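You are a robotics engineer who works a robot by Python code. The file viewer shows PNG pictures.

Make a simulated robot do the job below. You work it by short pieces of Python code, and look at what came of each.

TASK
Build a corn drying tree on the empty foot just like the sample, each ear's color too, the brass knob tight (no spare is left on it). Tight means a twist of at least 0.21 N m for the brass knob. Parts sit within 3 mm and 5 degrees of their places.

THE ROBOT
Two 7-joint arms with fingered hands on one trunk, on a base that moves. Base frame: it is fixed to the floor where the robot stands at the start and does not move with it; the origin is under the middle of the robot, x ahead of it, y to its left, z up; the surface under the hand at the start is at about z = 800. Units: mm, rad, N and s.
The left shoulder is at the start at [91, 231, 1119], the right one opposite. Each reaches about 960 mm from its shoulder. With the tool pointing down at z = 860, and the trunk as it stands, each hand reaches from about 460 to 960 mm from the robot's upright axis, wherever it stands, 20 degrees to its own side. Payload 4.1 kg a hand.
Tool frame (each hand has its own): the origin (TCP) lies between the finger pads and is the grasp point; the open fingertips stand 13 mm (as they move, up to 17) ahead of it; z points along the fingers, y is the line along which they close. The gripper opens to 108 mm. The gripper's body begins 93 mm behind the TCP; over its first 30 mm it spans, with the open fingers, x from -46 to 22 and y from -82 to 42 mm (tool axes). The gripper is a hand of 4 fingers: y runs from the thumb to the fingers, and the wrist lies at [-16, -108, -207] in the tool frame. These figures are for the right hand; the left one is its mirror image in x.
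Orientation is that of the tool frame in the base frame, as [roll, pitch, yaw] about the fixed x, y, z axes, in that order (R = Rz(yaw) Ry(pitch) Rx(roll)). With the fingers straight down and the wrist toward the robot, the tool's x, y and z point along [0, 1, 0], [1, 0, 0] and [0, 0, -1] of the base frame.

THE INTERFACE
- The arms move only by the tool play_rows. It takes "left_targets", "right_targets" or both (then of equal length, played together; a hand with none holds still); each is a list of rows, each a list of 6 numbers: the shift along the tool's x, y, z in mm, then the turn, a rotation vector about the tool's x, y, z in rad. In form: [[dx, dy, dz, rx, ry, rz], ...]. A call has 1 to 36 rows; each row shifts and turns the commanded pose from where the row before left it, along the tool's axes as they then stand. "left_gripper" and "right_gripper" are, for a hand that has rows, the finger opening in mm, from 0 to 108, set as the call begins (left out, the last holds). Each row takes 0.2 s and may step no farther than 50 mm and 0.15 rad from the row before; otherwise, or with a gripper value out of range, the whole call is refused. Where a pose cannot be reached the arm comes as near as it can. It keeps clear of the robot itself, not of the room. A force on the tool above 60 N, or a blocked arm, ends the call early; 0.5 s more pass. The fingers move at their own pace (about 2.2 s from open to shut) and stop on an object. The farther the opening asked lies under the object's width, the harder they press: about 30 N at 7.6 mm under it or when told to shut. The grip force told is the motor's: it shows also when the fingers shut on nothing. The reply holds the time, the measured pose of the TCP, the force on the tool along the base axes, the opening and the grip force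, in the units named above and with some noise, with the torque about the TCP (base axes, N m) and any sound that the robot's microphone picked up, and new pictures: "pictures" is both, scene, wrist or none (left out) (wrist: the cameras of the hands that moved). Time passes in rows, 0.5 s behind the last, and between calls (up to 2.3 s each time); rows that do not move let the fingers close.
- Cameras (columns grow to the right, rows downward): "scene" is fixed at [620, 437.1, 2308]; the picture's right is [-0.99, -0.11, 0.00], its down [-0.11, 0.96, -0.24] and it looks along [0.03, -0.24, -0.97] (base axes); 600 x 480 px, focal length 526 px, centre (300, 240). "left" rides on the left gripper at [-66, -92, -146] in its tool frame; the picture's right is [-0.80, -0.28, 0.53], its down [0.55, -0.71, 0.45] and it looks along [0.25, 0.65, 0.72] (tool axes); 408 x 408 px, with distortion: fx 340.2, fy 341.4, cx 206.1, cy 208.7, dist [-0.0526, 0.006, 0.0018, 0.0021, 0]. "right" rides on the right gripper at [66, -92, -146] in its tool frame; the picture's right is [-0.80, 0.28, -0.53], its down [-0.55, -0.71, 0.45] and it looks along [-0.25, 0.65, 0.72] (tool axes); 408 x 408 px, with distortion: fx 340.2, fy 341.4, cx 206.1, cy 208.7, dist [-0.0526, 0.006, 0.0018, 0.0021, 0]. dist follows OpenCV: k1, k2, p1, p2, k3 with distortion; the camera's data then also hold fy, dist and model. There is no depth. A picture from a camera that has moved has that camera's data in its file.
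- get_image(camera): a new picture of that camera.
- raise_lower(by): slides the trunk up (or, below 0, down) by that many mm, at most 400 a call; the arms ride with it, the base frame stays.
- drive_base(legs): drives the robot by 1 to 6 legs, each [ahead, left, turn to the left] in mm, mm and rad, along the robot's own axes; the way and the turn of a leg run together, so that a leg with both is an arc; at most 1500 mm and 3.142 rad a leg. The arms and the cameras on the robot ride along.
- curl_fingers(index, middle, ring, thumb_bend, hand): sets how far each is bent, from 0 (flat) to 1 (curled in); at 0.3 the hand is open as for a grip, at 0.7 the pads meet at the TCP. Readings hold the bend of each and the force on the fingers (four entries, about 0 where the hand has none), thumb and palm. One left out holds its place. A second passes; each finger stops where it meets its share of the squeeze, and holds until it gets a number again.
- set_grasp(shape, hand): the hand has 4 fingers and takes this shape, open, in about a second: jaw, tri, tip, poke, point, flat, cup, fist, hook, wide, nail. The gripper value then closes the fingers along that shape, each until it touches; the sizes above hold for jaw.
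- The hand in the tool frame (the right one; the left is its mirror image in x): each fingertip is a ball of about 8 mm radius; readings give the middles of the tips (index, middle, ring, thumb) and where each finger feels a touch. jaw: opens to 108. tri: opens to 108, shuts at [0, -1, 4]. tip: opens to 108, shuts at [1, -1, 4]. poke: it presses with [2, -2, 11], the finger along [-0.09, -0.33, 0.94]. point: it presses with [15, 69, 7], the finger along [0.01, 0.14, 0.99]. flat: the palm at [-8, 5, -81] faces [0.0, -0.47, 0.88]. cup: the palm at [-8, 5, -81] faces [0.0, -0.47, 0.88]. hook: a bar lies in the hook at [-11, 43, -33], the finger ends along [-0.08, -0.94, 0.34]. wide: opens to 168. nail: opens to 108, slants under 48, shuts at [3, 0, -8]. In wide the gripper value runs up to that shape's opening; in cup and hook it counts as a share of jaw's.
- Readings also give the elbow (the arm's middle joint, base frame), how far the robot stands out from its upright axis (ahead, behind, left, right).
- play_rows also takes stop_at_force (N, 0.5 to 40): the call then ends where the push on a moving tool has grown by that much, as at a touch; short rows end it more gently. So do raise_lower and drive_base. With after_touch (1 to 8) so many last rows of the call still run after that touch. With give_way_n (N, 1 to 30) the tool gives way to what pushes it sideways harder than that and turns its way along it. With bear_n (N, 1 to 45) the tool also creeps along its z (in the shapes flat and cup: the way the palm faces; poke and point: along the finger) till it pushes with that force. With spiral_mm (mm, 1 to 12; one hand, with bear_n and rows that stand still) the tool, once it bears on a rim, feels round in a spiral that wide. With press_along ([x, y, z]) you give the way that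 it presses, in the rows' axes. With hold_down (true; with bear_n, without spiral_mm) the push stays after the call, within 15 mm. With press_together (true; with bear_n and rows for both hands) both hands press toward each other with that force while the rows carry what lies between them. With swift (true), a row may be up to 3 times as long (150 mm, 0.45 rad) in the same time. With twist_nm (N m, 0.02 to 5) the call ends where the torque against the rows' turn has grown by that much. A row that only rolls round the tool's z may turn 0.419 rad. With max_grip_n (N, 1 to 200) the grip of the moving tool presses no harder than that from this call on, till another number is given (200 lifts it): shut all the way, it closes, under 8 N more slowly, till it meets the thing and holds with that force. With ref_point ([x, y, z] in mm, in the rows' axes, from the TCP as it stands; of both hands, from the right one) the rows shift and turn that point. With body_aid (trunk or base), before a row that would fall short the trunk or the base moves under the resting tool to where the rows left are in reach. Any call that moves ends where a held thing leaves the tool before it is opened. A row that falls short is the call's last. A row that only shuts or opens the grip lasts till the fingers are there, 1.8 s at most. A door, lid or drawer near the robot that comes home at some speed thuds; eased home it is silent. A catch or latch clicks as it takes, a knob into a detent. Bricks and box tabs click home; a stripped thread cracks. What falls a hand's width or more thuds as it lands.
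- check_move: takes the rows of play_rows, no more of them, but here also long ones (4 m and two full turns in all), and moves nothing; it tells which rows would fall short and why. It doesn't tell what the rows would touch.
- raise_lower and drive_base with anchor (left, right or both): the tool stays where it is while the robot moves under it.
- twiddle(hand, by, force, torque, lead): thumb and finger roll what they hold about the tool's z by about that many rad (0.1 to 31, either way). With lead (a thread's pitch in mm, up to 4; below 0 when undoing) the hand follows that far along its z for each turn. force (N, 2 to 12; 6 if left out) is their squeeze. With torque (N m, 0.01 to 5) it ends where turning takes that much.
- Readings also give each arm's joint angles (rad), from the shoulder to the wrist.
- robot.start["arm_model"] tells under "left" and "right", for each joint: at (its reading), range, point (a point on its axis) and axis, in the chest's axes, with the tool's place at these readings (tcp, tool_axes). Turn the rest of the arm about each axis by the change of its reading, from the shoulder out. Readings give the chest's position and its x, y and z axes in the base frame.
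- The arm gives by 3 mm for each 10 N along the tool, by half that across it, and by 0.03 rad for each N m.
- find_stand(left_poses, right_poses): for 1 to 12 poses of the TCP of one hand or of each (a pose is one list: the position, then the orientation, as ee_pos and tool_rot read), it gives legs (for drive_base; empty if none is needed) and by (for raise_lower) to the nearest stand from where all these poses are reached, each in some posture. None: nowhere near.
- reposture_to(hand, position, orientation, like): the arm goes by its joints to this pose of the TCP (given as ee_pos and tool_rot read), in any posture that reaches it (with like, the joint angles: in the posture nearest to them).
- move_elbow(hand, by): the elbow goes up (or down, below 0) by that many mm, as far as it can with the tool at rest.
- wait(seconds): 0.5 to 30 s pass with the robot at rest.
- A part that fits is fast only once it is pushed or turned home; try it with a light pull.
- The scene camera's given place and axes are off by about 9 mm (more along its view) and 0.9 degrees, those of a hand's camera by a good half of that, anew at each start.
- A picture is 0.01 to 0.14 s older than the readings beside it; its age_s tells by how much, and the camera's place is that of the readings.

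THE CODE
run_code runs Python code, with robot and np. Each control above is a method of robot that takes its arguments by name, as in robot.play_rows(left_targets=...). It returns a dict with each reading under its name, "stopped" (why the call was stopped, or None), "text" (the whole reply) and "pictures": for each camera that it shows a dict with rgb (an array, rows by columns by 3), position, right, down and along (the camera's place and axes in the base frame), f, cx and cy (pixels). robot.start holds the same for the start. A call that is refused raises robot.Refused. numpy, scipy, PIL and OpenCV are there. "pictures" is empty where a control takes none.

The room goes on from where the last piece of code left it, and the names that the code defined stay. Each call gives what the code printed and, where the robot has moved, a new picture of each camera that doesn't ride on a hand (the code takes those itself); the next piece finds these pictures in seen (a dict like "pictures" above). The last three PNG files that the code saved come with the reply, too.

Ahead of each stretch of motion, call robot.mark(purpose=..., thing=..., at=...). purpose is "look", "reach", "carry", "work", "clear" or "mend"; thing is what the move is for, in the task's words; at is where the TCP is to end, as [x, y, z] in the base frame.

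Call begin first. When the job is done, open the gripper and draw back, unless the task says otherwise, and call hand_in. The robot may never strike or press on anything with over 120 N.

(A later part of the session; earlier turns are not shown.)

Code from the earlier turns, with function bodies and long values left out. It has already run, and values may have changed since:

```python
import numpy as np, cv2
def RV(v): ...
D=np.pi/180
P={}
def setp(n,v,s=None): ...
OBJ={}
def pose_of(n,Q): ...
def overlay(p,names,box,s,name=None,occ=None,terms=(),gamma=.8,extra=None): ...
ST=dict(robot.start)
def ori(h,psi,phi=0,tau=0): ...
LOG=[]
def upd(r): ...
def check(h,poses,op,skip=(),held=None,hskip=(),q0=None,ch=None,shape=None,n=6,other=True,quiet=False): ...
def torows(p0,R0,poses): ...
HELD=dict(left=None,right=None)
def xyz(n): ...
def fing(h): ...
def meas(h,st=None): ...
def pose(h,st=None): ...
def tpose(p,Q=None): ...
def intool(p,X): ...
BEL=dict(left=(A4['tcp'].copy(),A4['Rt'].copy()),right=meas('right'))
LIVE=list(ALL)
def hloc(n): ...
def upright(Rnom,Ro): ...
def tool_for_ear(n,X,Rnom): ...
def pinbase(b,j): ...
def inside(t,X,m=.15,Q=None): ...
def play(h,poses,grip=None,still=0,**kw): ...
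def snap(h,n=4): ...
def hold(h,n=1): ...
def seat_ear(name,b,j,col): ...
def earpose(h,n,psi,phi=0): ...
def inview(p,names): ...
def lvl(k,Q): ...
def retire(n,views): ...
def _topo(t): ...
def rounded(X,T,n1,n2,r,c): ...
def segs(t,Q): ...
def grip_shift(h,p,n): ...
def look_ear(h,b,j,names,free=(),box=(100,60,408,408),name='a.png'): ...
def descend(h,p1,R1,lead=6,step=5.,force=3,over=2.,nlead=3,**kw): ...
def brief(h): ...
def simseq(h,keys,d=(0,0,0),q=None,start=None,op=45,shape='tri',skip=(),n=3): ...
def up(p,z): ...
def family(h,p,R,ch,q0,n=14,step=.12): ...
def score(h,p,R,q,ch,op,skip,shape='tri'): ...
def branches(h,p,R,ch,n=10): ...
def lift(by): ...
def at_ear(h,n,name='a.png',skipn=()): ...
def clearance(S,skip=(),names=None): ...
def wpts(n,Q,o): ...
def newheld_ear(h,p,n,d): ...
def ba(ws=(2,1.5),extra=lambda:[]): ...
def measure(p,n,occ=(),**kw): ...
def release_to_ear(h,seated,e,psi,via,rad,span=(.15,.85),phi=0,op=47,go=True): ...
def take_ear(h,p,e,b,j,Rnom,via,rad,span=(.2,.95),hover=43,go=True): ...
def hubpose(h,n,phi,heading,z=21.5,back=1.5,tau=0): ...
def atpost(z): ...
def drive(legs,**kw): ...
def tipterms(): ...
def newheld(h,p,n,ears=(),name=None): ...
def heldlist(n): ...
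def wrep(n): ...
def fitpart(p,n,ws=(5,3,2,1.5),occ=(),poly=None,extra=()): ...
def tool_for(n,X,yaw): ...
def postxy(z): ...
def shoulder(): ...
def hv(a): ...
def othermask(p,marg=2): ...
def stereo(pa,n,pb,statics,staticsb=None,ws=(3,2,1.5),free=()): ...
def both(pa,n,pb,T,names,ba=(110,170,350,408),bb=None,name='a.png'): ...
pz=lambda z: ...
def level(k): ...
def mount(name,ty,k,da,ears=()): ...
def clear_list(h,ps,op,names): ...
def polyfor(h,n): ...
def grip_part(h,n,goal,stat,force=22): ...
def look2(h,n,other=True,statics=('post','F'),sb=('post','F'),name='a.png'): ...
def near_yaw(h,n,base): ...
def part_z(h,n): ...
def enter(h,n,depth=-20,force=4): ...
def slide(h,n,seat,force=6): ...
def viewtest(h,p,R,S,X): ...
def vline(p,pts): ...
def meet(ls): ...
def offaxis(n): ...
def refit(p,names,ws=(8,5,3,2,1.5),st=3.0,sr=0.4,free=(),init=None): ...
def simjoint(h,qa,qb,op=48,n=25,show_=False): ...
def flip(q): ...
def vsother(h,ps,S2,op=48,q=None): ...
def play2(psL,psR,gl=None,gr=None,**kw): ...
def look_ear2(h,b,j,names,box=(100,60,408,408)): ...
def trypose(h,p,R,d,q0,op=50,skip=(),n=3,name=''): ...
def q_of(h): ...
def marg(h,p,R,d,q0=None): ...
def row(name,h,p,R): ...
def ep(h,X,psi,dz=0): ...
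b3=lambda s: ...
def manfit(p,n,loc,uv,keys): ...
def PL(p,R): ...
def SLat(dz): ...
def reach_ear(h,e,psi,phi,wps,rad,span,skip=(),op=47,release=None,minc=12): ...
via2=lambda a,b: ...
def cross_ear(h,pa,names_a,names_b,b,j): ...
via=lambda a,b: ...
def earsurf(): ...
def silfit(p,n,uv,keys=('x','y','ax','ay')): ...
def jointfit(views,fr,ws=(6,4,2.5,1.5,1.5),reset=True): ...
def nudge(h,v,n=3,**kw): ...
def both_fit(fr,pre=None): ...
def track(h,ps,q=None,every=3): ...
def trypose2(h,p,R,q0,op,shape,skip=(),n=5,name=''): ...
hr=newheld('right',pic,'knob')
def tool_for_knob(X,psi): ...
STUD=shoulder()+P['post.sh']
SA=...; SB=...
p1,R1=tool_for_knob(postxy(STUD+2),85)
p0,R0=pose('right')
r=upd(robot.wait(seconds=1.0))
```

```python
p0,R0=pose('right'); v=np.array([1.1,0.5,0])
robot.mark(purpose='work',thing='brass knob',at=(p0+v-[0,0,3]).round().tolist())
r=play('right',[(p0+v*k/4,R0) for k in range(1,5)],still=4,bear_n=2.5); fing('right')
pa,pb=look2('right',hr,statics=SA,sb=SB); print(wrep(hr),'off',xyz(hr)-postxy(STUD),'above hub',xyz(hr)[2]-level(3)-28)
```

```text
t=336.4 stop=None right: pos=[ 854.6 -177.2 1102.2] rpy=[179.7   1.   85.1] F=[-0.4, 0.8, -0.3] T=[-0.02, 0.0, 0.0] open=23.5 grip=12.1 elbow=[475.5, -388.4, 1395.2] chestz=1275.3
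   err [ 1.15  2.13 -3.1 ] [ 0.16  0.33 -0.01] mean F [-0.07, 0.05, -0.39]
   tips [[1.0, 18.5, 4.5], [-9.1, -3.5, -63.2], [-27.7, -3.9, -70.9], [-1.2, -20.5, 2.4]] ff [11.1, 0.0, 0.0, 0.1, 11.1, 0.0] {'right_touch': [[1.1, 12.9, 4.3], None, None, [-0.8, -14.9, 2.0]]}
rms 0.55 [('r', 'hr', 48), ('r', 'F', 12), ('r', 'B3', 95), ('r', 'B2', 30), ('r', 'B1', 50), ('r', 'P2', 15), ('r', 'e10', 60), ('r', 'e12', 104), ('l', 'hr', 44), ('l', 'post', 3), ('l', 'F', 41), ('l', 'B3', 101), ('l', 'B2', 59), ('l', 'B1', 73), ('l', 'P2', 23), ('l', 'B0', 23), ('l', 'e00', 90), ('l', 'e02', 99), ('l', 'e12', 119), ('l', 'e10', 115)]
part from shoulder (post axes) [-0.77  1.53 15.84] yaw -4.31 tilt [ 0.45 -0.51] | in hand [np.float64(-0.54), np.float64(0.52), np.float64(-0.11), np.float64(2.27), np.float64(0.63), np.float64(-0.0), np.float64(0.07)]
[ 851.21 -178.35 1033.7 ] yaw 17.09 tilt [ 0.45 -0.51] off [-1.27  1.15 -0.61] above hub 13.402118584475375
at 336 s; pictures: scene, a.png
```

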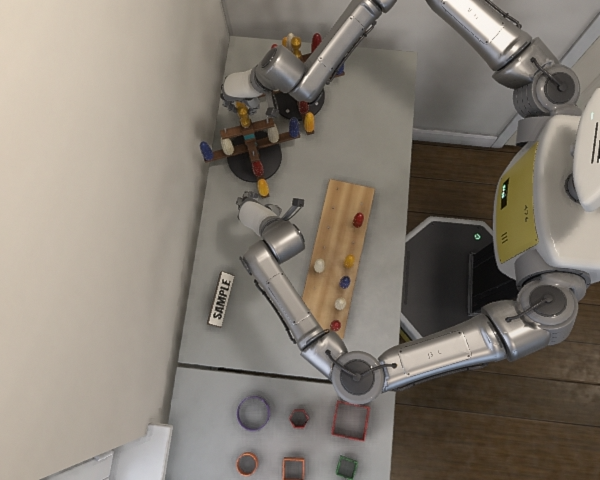

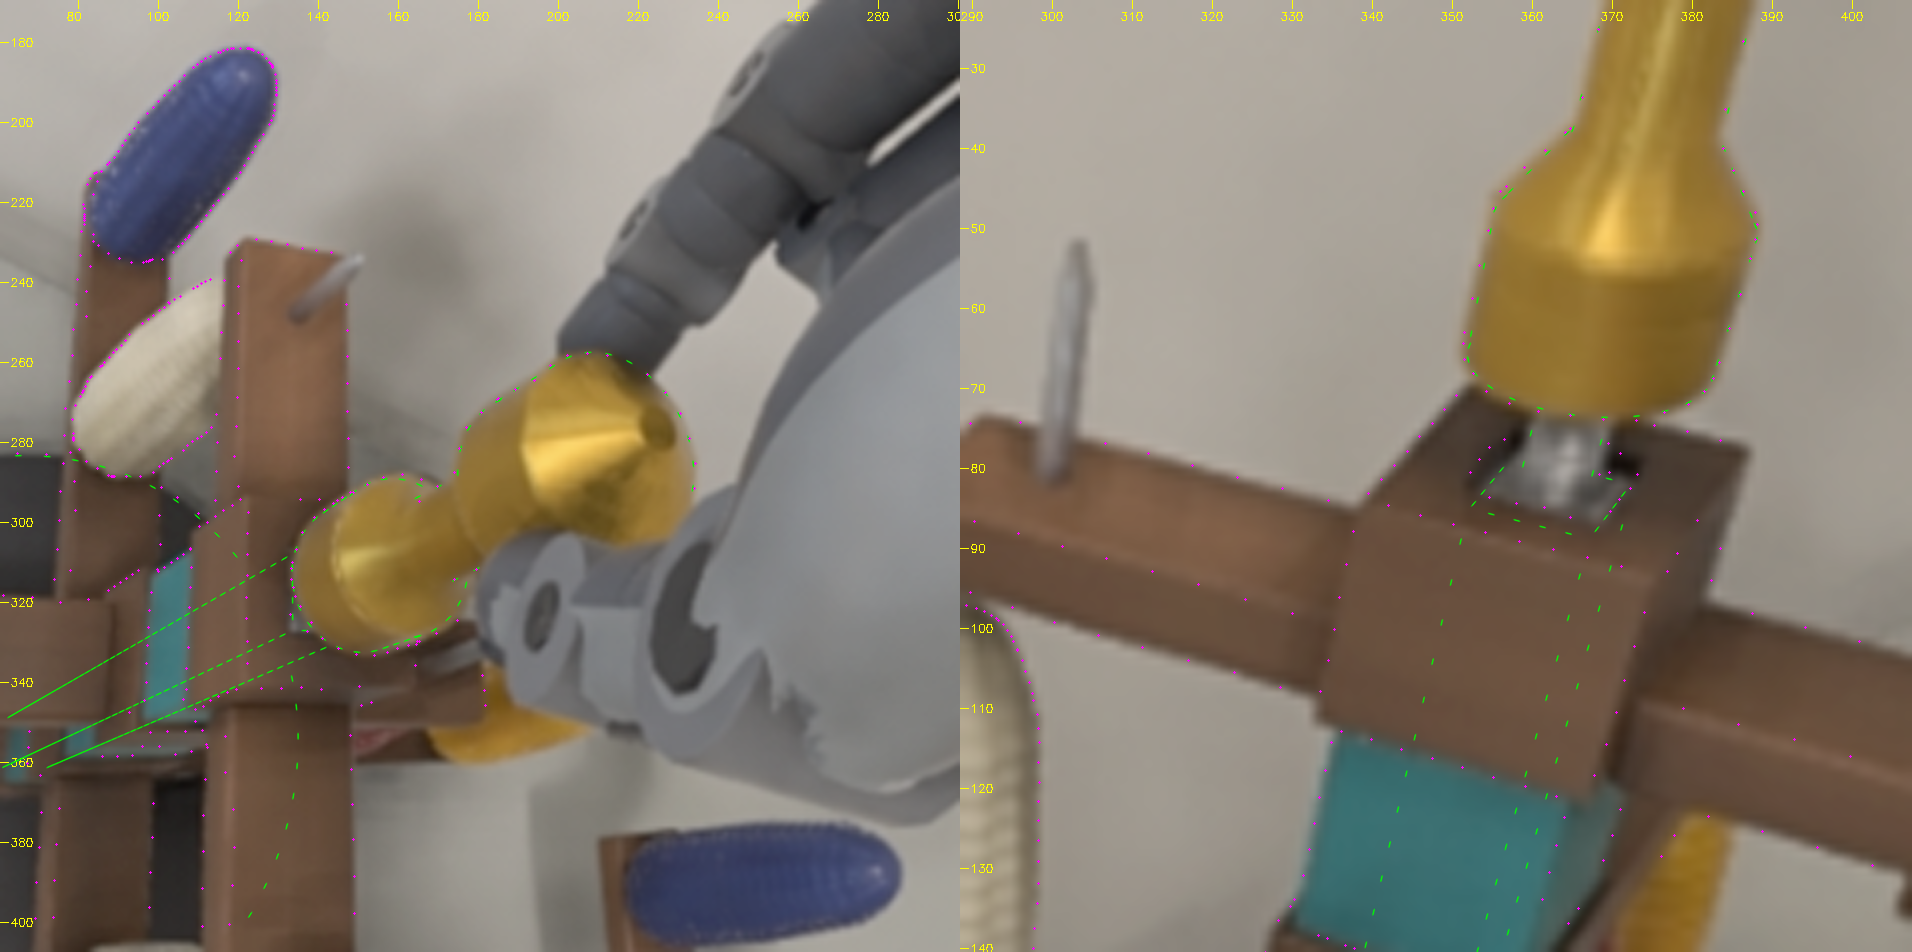

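```python
r=play('right',[],still=8,bear_n=3); fing('right')
pa,pb=look2('right',hr,statics=SA,sb=SB); print(wrep(hr),'off',xyz(hr)-postxy(STUD),'above hub',xyz(hr)[2]-level(3)-28)
```

```text
t=338.5 stop=None right: pos=[ 855.6 -177.7 1095.1] rpy=[179.7   0.9  85. ] F=[-1.4, -0.1, 2.5] T=[-0.01, -0.02, -0.01] open=23.6 grip=12.1 elbow=[482.0, -386.6, 1391.0] chestz=1275.9
   err [ 2.51  1.57 -8.09] [ 0.31  0.37 -0.13] mean F [-0.58, -0.04, -0.57]
   tips [[1.0, 18.5, 4.5], [-9.1, -3.5, -63.2], [-27.7, -3.9, -70.9], [-1.2, -20.5, 2.4]] ff [10.9, 0.1, 0.0, 0.0, 11.9, 0.0] {'right_touch': [[1.6, 13.8, 4.1], None, None, [-0.5, -15.1, 2.6]]}
rms 0.56 [('r', 'hr', 49), ('r', 'F', 13), ('r', 'B3', 90), ('r', 'B2', 28), ('r', 'B1', 53), ('r', 'P2', 15), ('r', 'e10', 60), ('r', 'e12', 100), ('l', 'hr', 54), ('l', 'F', 41), ('l', 'B3', 91), ('l', 'B2', 56), ('l', 'B1', 74), ('l', 'P2', 23), ('l', 'B0', 21), ('l', 'e00', 88), ('l', 'e02', 99), ('l', 'e12', 119), ('l', 'e10', 116)]
part from shoulder (post axes) [-0.92  1.47  7.8 ] yaw -4.33 tilt [ 0.62 -0.51] | in hand [np.float64(-0.5), np.float64(0.46), np.float64(-0.38), np.float64(2.28), np.float64(0.82), np.float64(-0.0), np.float64(0.07)]
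[ 851.09 -178.46 1025.66] yaw 17.07 tilt [ 0.62 -0.51] off [-1.39  1.03 -8.65] above hub 5.364255131956725
at 338 s; pictures: scene, a.png
```

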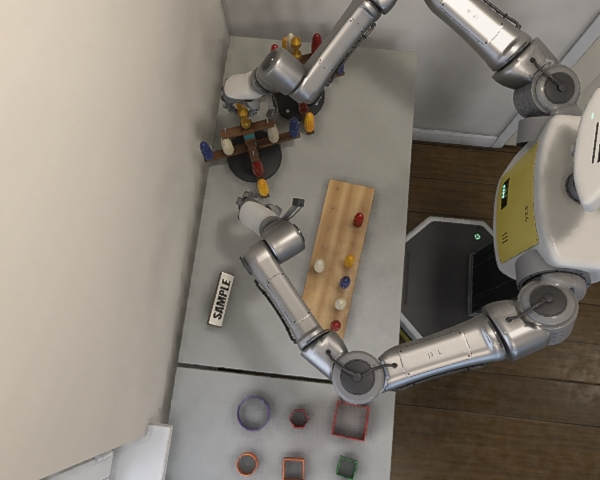

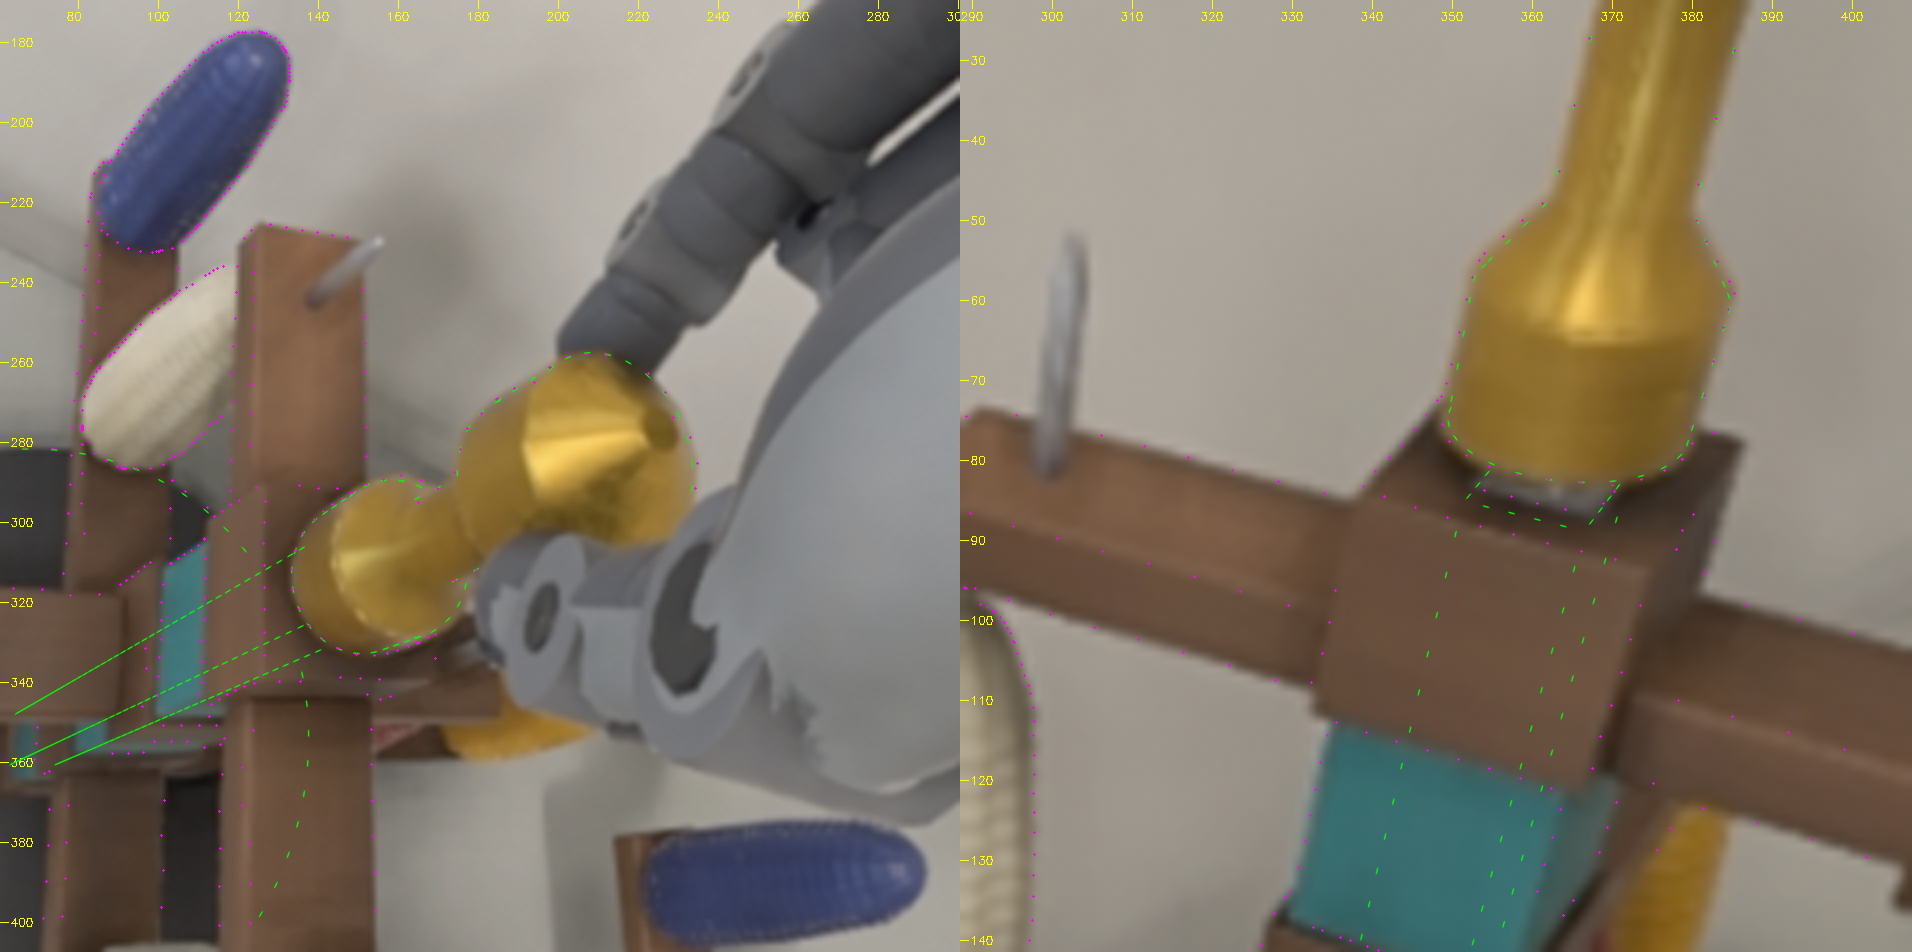

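```python
robot.mark(purpose='work',thing='brass knob',at=(pose('right')[0]-[0,0,5]).round().tolist())
bias=pose('right')[0]-meas('right')[0]
def twid(**kw):
    r=upd(robot.twiddle(hand='right',**kw)); brief('right'); BEL['right']=(meas('right')[0]+bias,meas('right')[1])
    print([l for l in r['text'].split('\n') if not l.startswith(('left','right_','chest','stands','robot x','trunk'))]); return r
r=twid(by=6.3,force=8,torque=0.12,lead=1.25)
# knob on the post, fitted from both cameras
for k,v,s in (('KN.x',-1.3,1),('KN.y',1.0,1),('KN.z',5,3),('KN.ax',0,2),('KN.ay',0,2)): setp(k,v,s)
def knfn(Q):
    t,R=pose_of('F',Q)
    return np.array([t[0]+Q['KN.x'],t[1]+Q['KN.y'],level(3)+28+Q['KN.z']]),RV(np.array([Q['KN.ax'],Q['KN.ay'],0])*D)
OBJ['KN']=dict(t='knob',fn=knfn); HELD['right']=None
print(OBJ['B3']['fn'](P)[0],pose_of('KN',P)[0])
```

```text
t=384.1 stop=None right: pos=[ 853.7 -177.3 1091.8] rpy=[179.6   0.2  23.9] F=[-0.2, 0.9, 0.4] T=[0.0, -0.01, 0.01] open=54.4 grip=0.0 elbow=[532.0, -310.2, 1267.2] chestz=1270.4
['time_s: 384.1', 'fingers rolled: 6.301', 'strokes: 5']
[ 852.21 -179.08  992.3 ] [ 851.18 -178.5  1025.3 ]
at 384 s; pictures: scene
```

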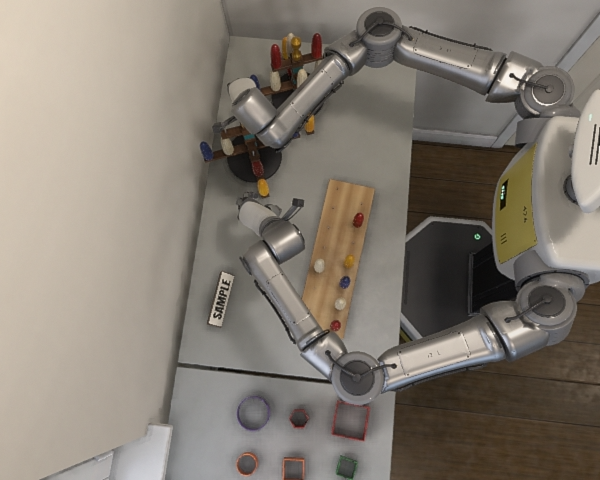

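```python
print(r['text'][-600:])
if 'KN' not in LIVE: LIVE.append('KN')
NA=['post','F','B3','B2','B1','B0','P2','e10','e11','e12','e01','e03','KN']; NB=['F','B3','B2','B1','P2','B0','e00','e02','e12','e10','e11','KN','Se12']
NA.remove('post')
def survey(fr=('KN.x','KN.y','KN.z','KN.ax','KN.ay','B3.yaw','B2.yaw','B1.yaw','B0.yaw','P2.yaw'),ws=(4,2.5,1.5,1.5)):
    pa=snap('right',6); pb=snap('left',8); othermask(pb)
    for k in('tx','ty','tz'): setp(pa['id']+'.'+k,0,2.0)
    T=jointfit([(pa,NA),(pb,NB)],list(fr),ws=ws); BEL['right']=tpose(pa)
    overlay(pa,NA,(0,130,300,408),3,'a.png'); overlay(pb,NB,(208,0,408,300),4,'b.png')
    print('knob head in tool',intool(pa,xyz('KN')+[0,0,65]),'bel-meas',pose('right')[0]-meas('right')[0]); return pa,pb
P['KN.z']=3.5
pa,pb=survey(); print(ST['right_joint angles'])
```

```text
rce: 0.0
right_shape: tip
right_bend: [0.49, 0.93, 0.95, 0.5]
right_finger forces: [0.0, 0.0, 0.0, 0.0, 0.0, 0.0]
right_fingertips: [[-0.5, 34.8, 4.4], [-10.3, -4.4, -51.0], [-27.1, -8.2, -60.3], [-2.4, -35.2, 3.4]]
right_joint angles: [1.377, 0.675, -1.194, 1.391, 0.922, -1.913, 2.021]
right_elbow: [532.0, -310.2, 1267.2]
trunk travel left (down, up): [-779.0, 161.0]
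robot x, y, heading: [75.1, 50.6, 0.006]
stands out: [815.0, 289.0, 468.0, 432.0]
chest position: [85.8, 50.2, 1270.4]
chest axes: [[1.0, 0.0014, -0.0054], [-0.0014, 1.0, 0.0], [0.0054, 0.0, 1.0]]
fingers rolled: 6.301
strokes: 5
i122: tx=0.02(0.11) ty=-2.44(0.12) tz=-2.61(0.16) rx=-0.14(0.04) ry=-0.15(0.04) rz=0.13(0.12)
i123: tx=0.39(0.44) ty=0.31(0.20) tz=-0.29(0.17) rx=-0.03(0.04) ry=0.02(0.03) rz=0.01(0.12)
KN: x=-0.33(0.10) y=0.48(0.14) z=3.47(0.14) ax=-0.19(0.17) ay=-0.30(0.12)
B3: yaw=-0.94(0.16)
B2: yaw=-1.49(0.15)
B1: yaw=0.21(0.12)
B0: yaw=0.04(0.12)
P2: yaw=-1.58(0.41)
rms 0.53 1322
knob head in tool [ 1.66 -2.23  0.72] bel-meas [-2.15 -4.42 -2.28]
[1.377, 0.675, -1.194, 1.391, 0.922, -1.913, 2.021]
at 384 s; pictures: a.png, b.png
```

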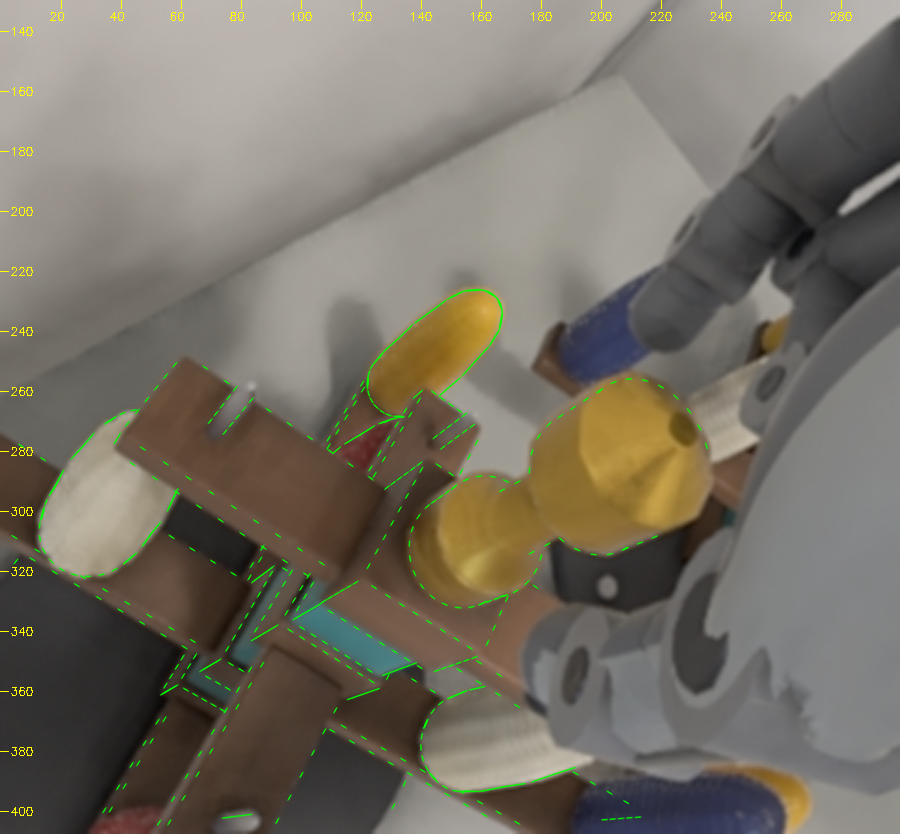

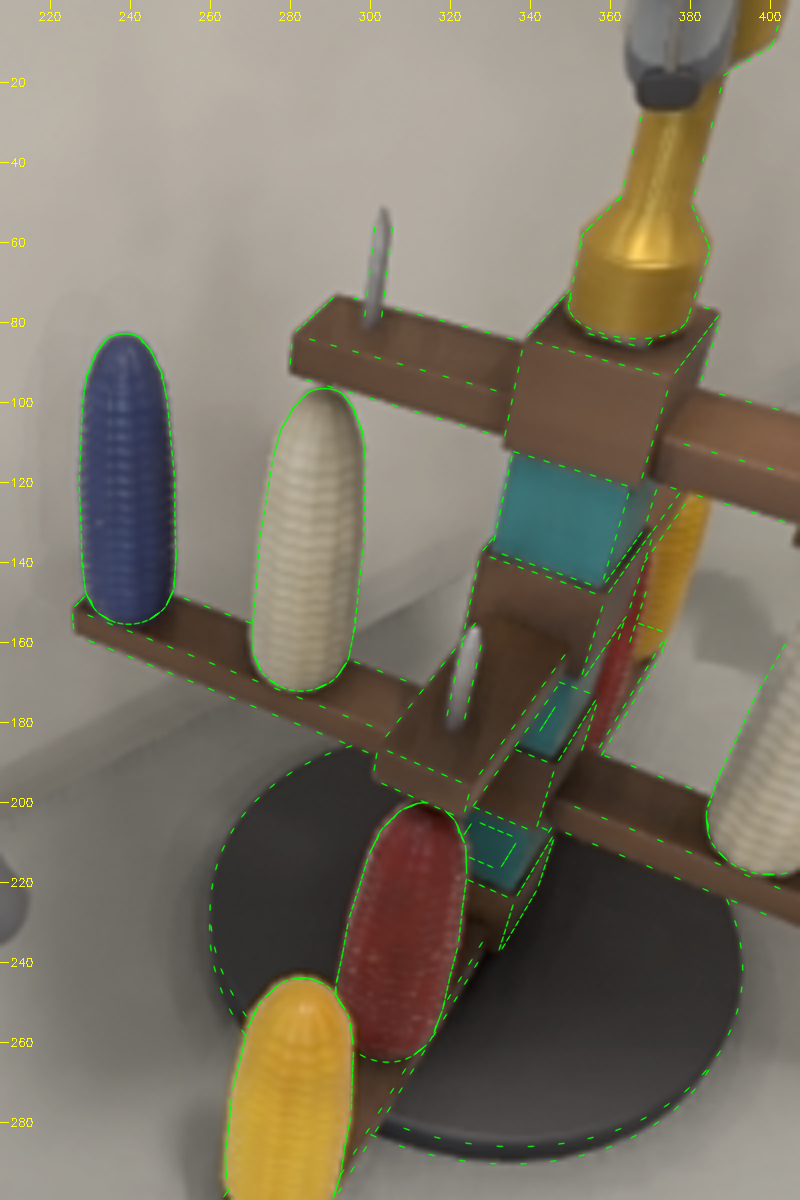

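```python
TK=np.array([-0.3,-1.0,3.2])
def kpose(psi,dz_=0,off=np.zeros(3)):
    R=ori('right',psi); return xyz('KN')+[0,0,65+dz_]-R@TK+off,R
def arc(p0,R0,psi0,psi1,step=0.3,dz_=0,off0=None,off1=np.zeros(3)):
    n=int(np.ceil(abs(psi1-psi0)*D/step))+1
    s=np.r_[0,np.cumsum(np.r_[0.5,np.ones(n-2),0.5])]; s=s[1:]/s[-1]
    e0=p0-kpose(psi0)[0] if off0 is None else off0
    return [(kpose(psi0+(psi1-psi0)*u)[0]+e0*(1-u)+(off1+[0,0,dz_])*u,ori('right',psi0+(psi1-psi0)*u)) for u in s]
p0,R0=pose('right')
ps=arc(p0,R0,23.9,165)
q,w,me=check('right',ps,42,skip=('KN',),n=6); track('right',ps,every=1); clear_list('right',ps,42,['KN'])
print(np.round(torows(p0,R0,ps),3))
```

```text
10 rows, ikerr 0.1, q_end [ 1.3  0.9 -1.   1.1  1.9 -1.3 -0.8], elbow [ 506. -375. 1281.] | post:50@0fing, B3:50@4fing, wallx:87@3fing, otherarm:100@0arm, B2:106@0fing, B1:164@4fing
     0 [ 852. -182. 1090.] [ 1.36  0.72 -1.19  1.47  0.91 -1.84  1.93] [ 529. -326. 1263.] 0.0
     1 [ 852. -181. 1090.] [ 1.33  0.81 -1.2   1.58  0.88 -1.69  1.74] [ 516. -356. 1266.] 0.0
     2 [ 852. -181. 1090.] [ 1.31  0.88 -1.2   1.65  0.88 -1.51  1.52] [ 501. -383. 1269.] 0.0
     3 [ 852. -180. 1090.] [ 1.29  0.95 -1.18  1.69  0.92 -1.33  1.27] [ 487. -405. 1271.] 0.1
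     4 [ 852. -180. 1091.] [ 1.27  1.   -1.17  1.69  1.02 -1.16  0.98] [ 475. -420. 1275.] 0.0
     5 [ 852. -179. 1091.] [ 1.27  1.02 -1.15  1.65  1.2  -1.02  0.63] [ 469. -428. 1280.] 0.0
     6 [ 852. -179. 1091.] [ 1.29  1.02 -1.13  1.56  1.44 -0.96  0.21] [ 471. -426. 1285.] 0.0
     7 [ 852. -178. 1092.] [ 1.3   0.99 -1.08  1.43  1.69 -1.02 -0.24] [ 480. -414. 1284.] 0.0
     8 [ 852. -178. 1092.] [ 1.32  0.91 -1.02  1.24  1.87 -1.18 -0.64] [ 496. -391. 1281.] 0.0
     9 [ 852. -178. 1092.] [ 1.33  0.86 -0.99  1.13  1.92 -1.28 -0.83] [ 506. -375. 1281.] 0.0
    KN [5, 6, 7, 7, 7, 7, 7, 7, 7, 7]
[[ 0.24 -0.12 -0.14  0.01  0.   -0.14]
 [ 0.49 -0.22 -0.27  0.    0.   -0.27]
 [ 0.51 -0.16 -0.27  0.    0.   -0.27]
 [ 0.51 -0.09 -0.27  0.    0.   -0.27]
 [ 0.5  -0.02 -0.27 -0.    0.   -0.27]
 [ 0.46  0.04 -0.27  0.    0.   -0.27]
 [ 0.41  0.09 -0.27 -0.    0.   -0.27]
 [ 0.35  0.12 -0.27  0.    0.   -0.27]
 [ 0.28  0.14 -0.27  0.    0.   -0.27]
 [ 0.11  0.08 -0.14  0.    0.   -0.14]]
at 384 s; pictures: none, as the robot has not moved
```

```python
def rewind(psi0,psi1,op=44,step=0.27):
    p0,R0=pose('right'); b_=p0-meas('right')[0]
    for st_ in (step,0.145):
        ps=arc(p0,R0,psi0,psi1,step=st_); rows=np.array(torows(p0,R0,ps))
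        if st_>0.15: rows[:,3:5]=0
        try:
            r=upd(robot.play_rows(right_targets=rows.tolist(),right_gripper=op)); break
        except robot.Refused as e: print('refused',str(e)[:200])
    brief('right'); BEL['right']=(0.5*(ps[-1][0]+meas('right')[0]+b_),meas('right')[1]); print(ST['right_joint angles']); return r
rewind(23.9,165)
NA=['F','B3','B2','B1','B0','P2','e10','e11','e12','e01','e03','e00','e02','e13','KN']
pa,pb=survey(ws=(6,4,2.5,1.5,1.5))
```

```text
t=386.8 stop=None right: pos=[ 853.6 -174.2 1093.5] rpy=[-179.7    0.2  165. ] F=[0.9, 0.4, 0.3] T=[-0.01, 0.02, 0.03] open=43.8 grip=0.1 elbow=[503.2, -371.0, 1275.2] chestz=1272.3
[1.319, 0.846, -0.955, 1.147, 1.873, -1.293, -0.799]
i124: tx=1.42(0.11) ty=3.17(0.11) tz=0.53(0.22) rx=-0.22(0.04) ry=-0.12(0.03) rz=0.07(0.12)
i125: tx=0.25(0.44) ty=0.07(0.20) tz=-0.19(0.17) rx=0.02(0.04) ry=-0.02(0.03) rz=0.03(0.12)
KN: x=-0.72(0.11) y=-0.13(0.11) z=3.66(0.13) ax=-0.87(0.14) ay=-0.02(0.13)
B3: yaw=-0.98(0.16)
B2: yaw=-1.47(0.14)
B1: yaw=0.22(0.12)
B0: yaw=0.04(0.12)
P2: yaw=-1.44(0.50)
rms 0.54 1217
knob head in tool [ 0.63 -5.73  4.02] bel-meas [ 0.24 -0.01 -0.56]
at 387 s; pictures: scene, a.png, b.png
```

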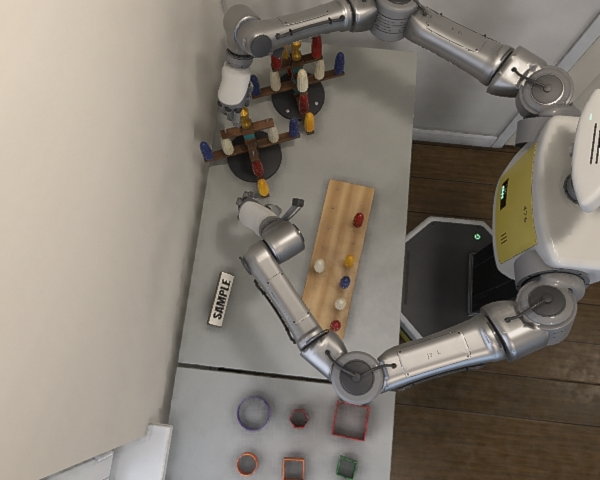

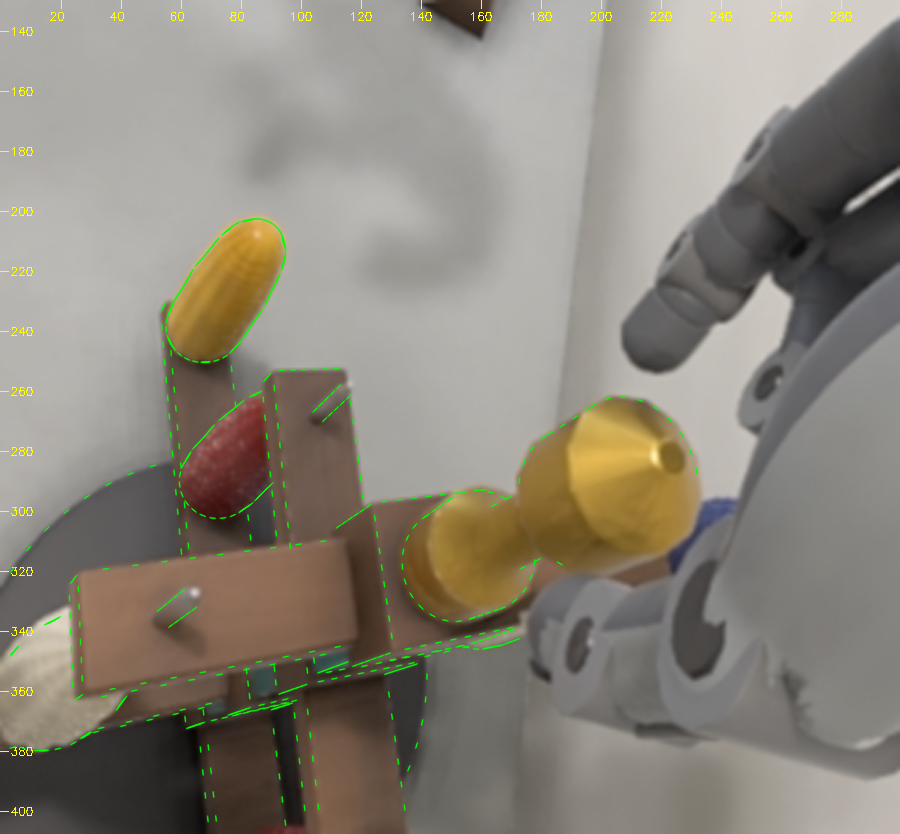

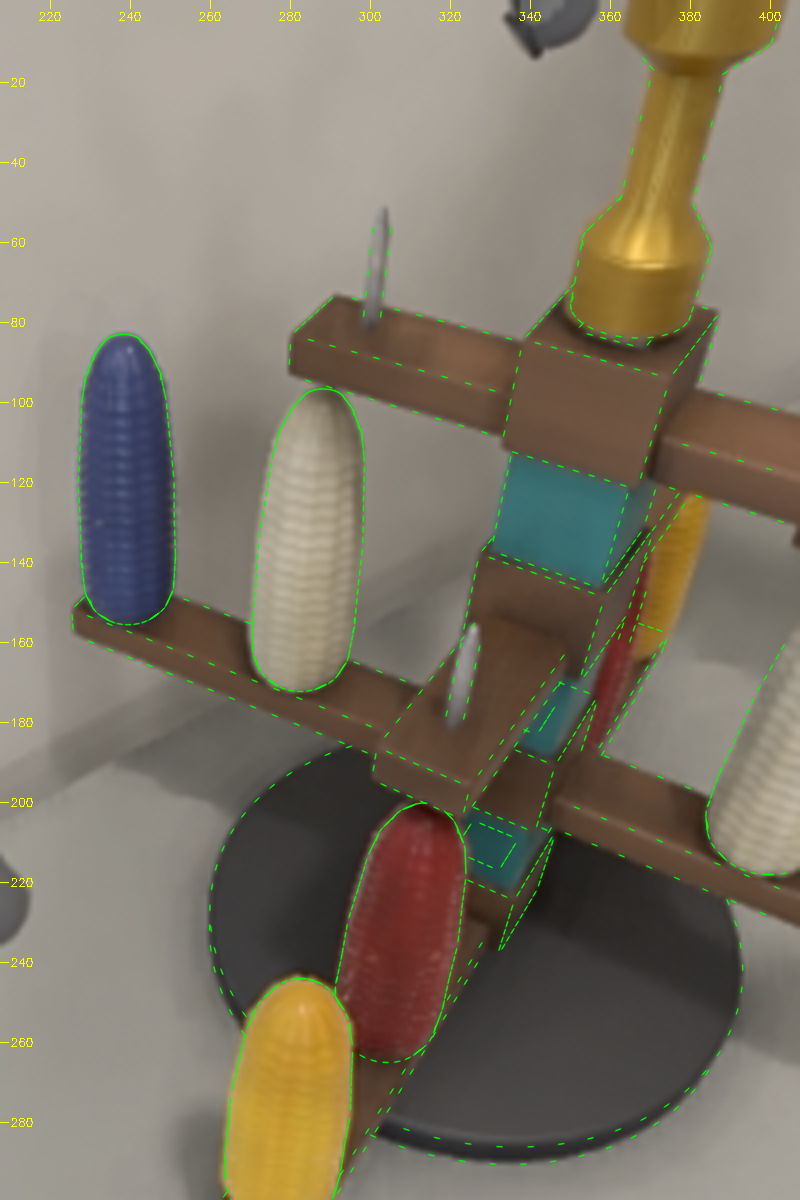

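```python
BT=[[24,85,165],[-2.15,-1.5,0.24],[-4.4,-1.7,0.0],[-2.2,-1.0,-0.6]]
def kb(psi): return np.array([np.interp(psi,BT[0],BT[k]) for k in (1,2,3)])
def arc2(psi0,psi1,step,dz_=0):
    n=int(np.ceil(abs(psi1-psi0)*D/step))+1
    s=np.r_[0,np.cumsum(np.r_[0.5,np.ones(n-2),0.5])]; s=s[1:]/s[-1]
    return [(kpose(psi0+(psi1-psi0)*u)[0]-(kb(psi0+(psi1-psi0)*u)-kb(psi0))+[0,0,dz_*u],ori('right',psi0+(psi1-psi0)*u)) for u in s]
def head(): return np.degrees(ST['right_tool_rot'][2])%360
def stroke(psi0,psi1,grip=9,tw=0.1,step=0.145,pitch=1.6,**kw):
    ps=arc2(psi0,psi1,step,dz_=-pitch*abs(psi1-psi0)/360)
    rows=[[0.0]*6]*4+list(torows(*kpose(psi0),ps))
    r=upd(robot.play_rows(right_targets=rows,right_gripper=0,max_grip_n=grip,twist_nm=tw,**kw)); brief('right'); fing('right')
    BEL['right']=(meas('right')[0]+kb(head()),meas('right')[1]); print('   ',r['stopped'],[l for l in r['text'].split('\n') if 'sound' in l or 'heard' in l]); return r
p1,R1=kpose(165); nudge('right',p1-pose('right')[0],n=2)
r=stroke(165,30)
pa,pb=survey()
```

```text
t=388.3 stop=None right: pos=[ 853.  -178.  1094.2] rpy=[-179.7    0.2  164.8] F=[0.1, 0.6, 0.1] T=[-0.02, 0.03, 0.0] open=43.8 grip=0.1 elbow=[504.8, -373.2, 1275.0] chestz=1272.3
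   moved [-0.6 -3.8  0.7] asked [-2.1  -4.37 -0.77]
t=394.2 stop=None right: pos=[ 853.8 -178.4 1092.7] rpy=[179.    0.4  29.7] F=[-1.7, -3.9, -0.8] T=[0.0, 0.0, 0.04] open=22.3 grip=8.9 elbow=[530.3, -319.8, 1271.7] chestz=1275.6
   tips [[0.2, 17.9, 5.1], [-8.3, -3.1, -63.2], [-27.5, -3.9, -71.0], [-0.8, -20.9, 3.3]] ff [9.4, 0.0, 0.1, 0.0, 6.7, 0.0] {'right_touch': [[-0.3, 12.3, 5.3], None, None, [-0.8, -14.5, 3.4]]}
    None []
i126: tx=0.32(0.11) ty=-0.15(0.11) tz=-0.37(0.15) rx=-0.07(0.03) ry=-0.29(0.04) rz=0.09(0.12)
i127: tx=0.35(0.44) ty=-0.49(0.20) tz=-0.22(0.17) rx=0.01(0.04) ry=-0.01(0.03) rz=-0.02(0.12)
KN: x=-0.29(0.09) y=0.56(0.13) z=2.74(0.15) ax=0.86(0.23) ay=0.12(0.14)
B3: yaw=-0.77(0.15)
B2: yaw=-1.25(0.16)
B1: yaw=0.17(0.12)
B0: yaw=0.02(0.12)
P2: yaw=-1.25(0.45)
rms 0.53 1317
knob head in tool [ 0.94 -2.92  2.55] bel-meas [-0.99 -3.49 -2.05]
at 394 s; pictures: scene, a.png, b.png
```

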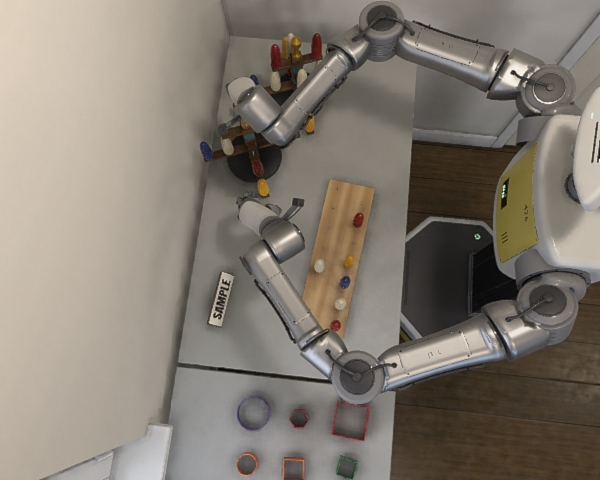

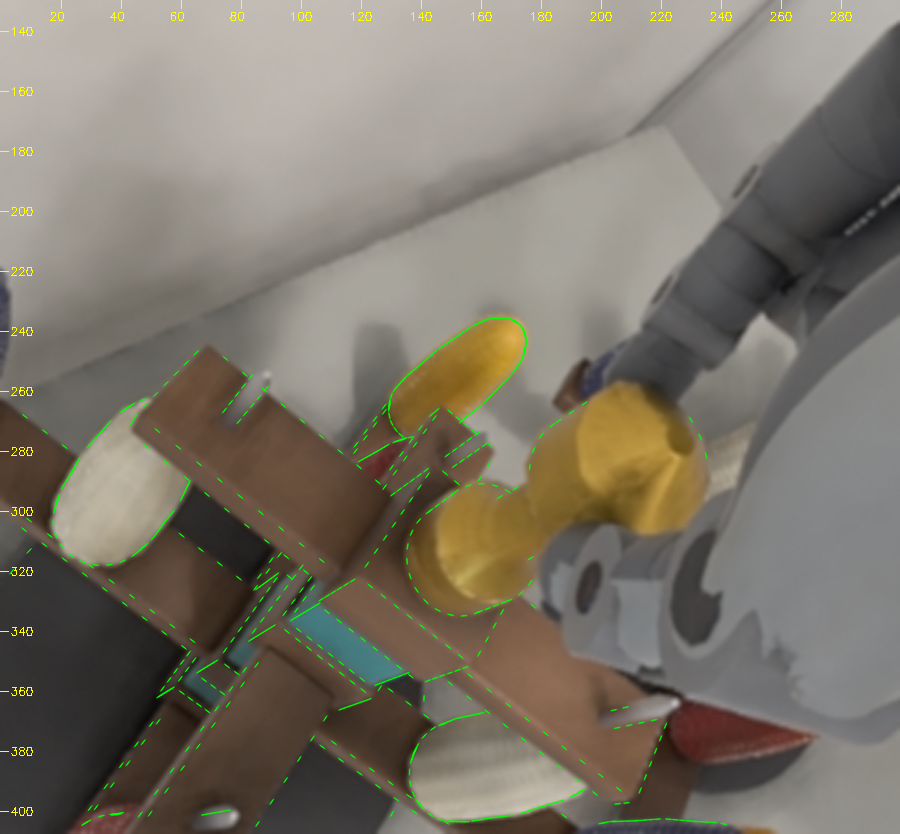

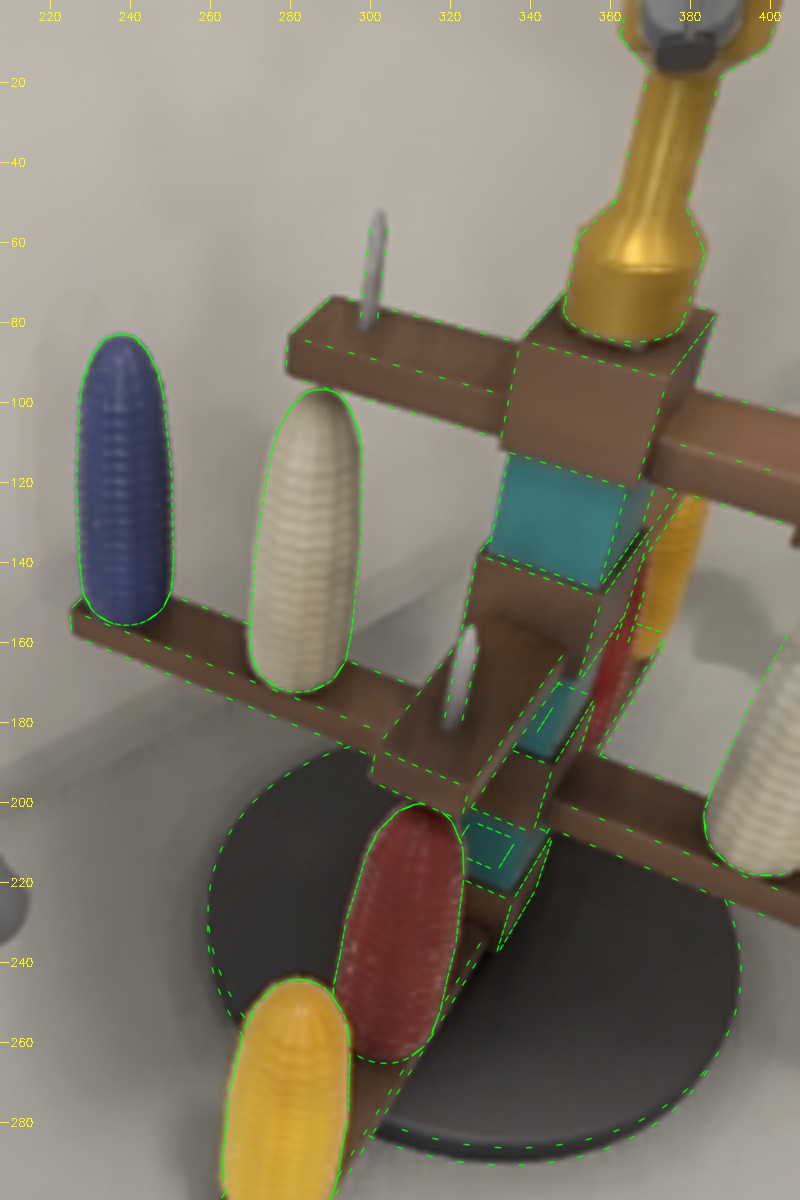

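```python
KC=np.array([0.5,0.5,1.0])
def arc2(psi0,psi1,step,dz_=0,kc=KC):
    n=int(np.ceil(abs(psi1-psi0)*D/step))+1
    s=np.r_[0,np.cumsum(np.r_[0.5,np.ones(n-2),0.5])]; s=s[1:]/s[-1]
    return [(kpose(psi0+(psi1-psi0)*u)[0]-kc*(kb(psi0+(psi1-psi0)*u)-kb(psi0))+[0,0,dz_*u],ori('right',psi0+(psi1-psi0)*u)) for u in s]
def rewind2(psi0,psi1,op=44,e=np.zeros(3)):
    ps=arc2(psi0,psi1,0.27,kc=np.array([0.8,0.8,1.0])); n=len(ps); ps=[(p+e*(i+1)/n,R) for i,(p,R) in enumerate(ps)]
    rows=np.array(torows(*kpose(psi0),ps)); rows[:,3:5]=0
    r=upd(robot.play_rows(right_targets=[[0.0]*6]*2+rows.tolist(),right_gripper=op)); brief('right')
    BEL['right']=(meas('right')[0]+kb(head()),meas('right')[1]); return r
rewind2(30,165,e=np.array([0,-1.0,0]))
pa,pb=survey(); t=intool(pa,xyz('KN')+[0,0,65]); print('off',t-TK)
if np.hypot(*(t-TK)[:2])<1.6:
    r=stroke(165,30,pitch=2.0); pa,pb=survey()
```

```text
t=398.5 stop=None right: pos=[ 852.7 -178.1 1093.8] rpy=[-179.6    0.6  164.9] F=[-0.4, -0.1, 0.2] T=[-0.02, 0.01, -0.02] open=44.0 grip=0.0 elbow=[500.9, -376.4, 1281.1] chestz=1275.2
i128: tx=0.16(0.11) ty=-0.29(0.11) tz=-0.94(0.19) rx=-0.17(0.03) ry=-0.20(0.03) rz=-0.01(0.12)
i129: tx=0.26(0.44) ty=-0.26(0.20) tz=-0.08(0.17) rx=0.01(0.04) ry=0.01(0.03) rz=0.08(0.12)
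KN: x=-0.68(0.11) y=0.22(0.12) z=3.31(0.12) ax=-0.46(0.14) ay=-0.19(0.13)
B3: yaw=-0.95(0.16)
B2: yaw=-1.38(0.14)
B1: yaw=0.28(0.12)
B0: yaw=0.11(0.12)
P2: yaw=-1.40(0.47)
rms 0.53 1247
knob head in tool [ 0.94 -1.32  3.49] bel-meas [ 0.32 -0.1  -1.7 ]
off [ 1.24 -0.32  0.29]
t=404.4 stop=None right: pos=[ 854.3 -178.3 1092.1] rpy=[179.1   0.1  29.9] F=[-1.8, -1.7, -0.1] T=[0.02, 0.03, 0.01] open=21.3 grip=8.9 elbow=[526.0, -320.8, 1282.2] chestz=1275.0
   tips [[0.2, 16.9, 4.7], [-9.2, -3.4, -62.3], [-27.7, -4.6, -71.0], [0.1, -21.1, 3.0]] ff [8.8, 0.1, 0.1, 0.0, 8.5, 0.1] {'right_touch': [[-0.3, 12.2, 4.3], None, None, [-0.9, -14.7, 2.7]]}
    None []
i130: tx=-0.04(0.11) ty=-0.64(0.11) tz=-0.29(0.15) rx=-0.11(0.03) ry=-0.19(0.04) rz=0.06(0.12)
i131: tx=0.33(0.44) ty=-0.35(0.20) tz=-0.45(0.17) rx=-0.05(0.04) ry=-0.03(0.03) rz=0.01(0.12)
KN: x=-0.21(0.09) y=0.50(0.13) z=2.48(0.15) ax=-0.03(0.22) ay=-0.48(0.15)
B3: yaw=-0.78(0.15)
B2: yaw=-1.23(0.16)
B1: yaw=0.18(0.12)
B0: yaw=0.06(0.12)
P2: yaw=-1.23(0.46)
rms 0.51 1314
knob head in tool [ 1.5  -3.29  2.47] bel-meas [-1.71 -4.26 -1.79]
at 404 s; pictures: scene, a.png, b.png
```

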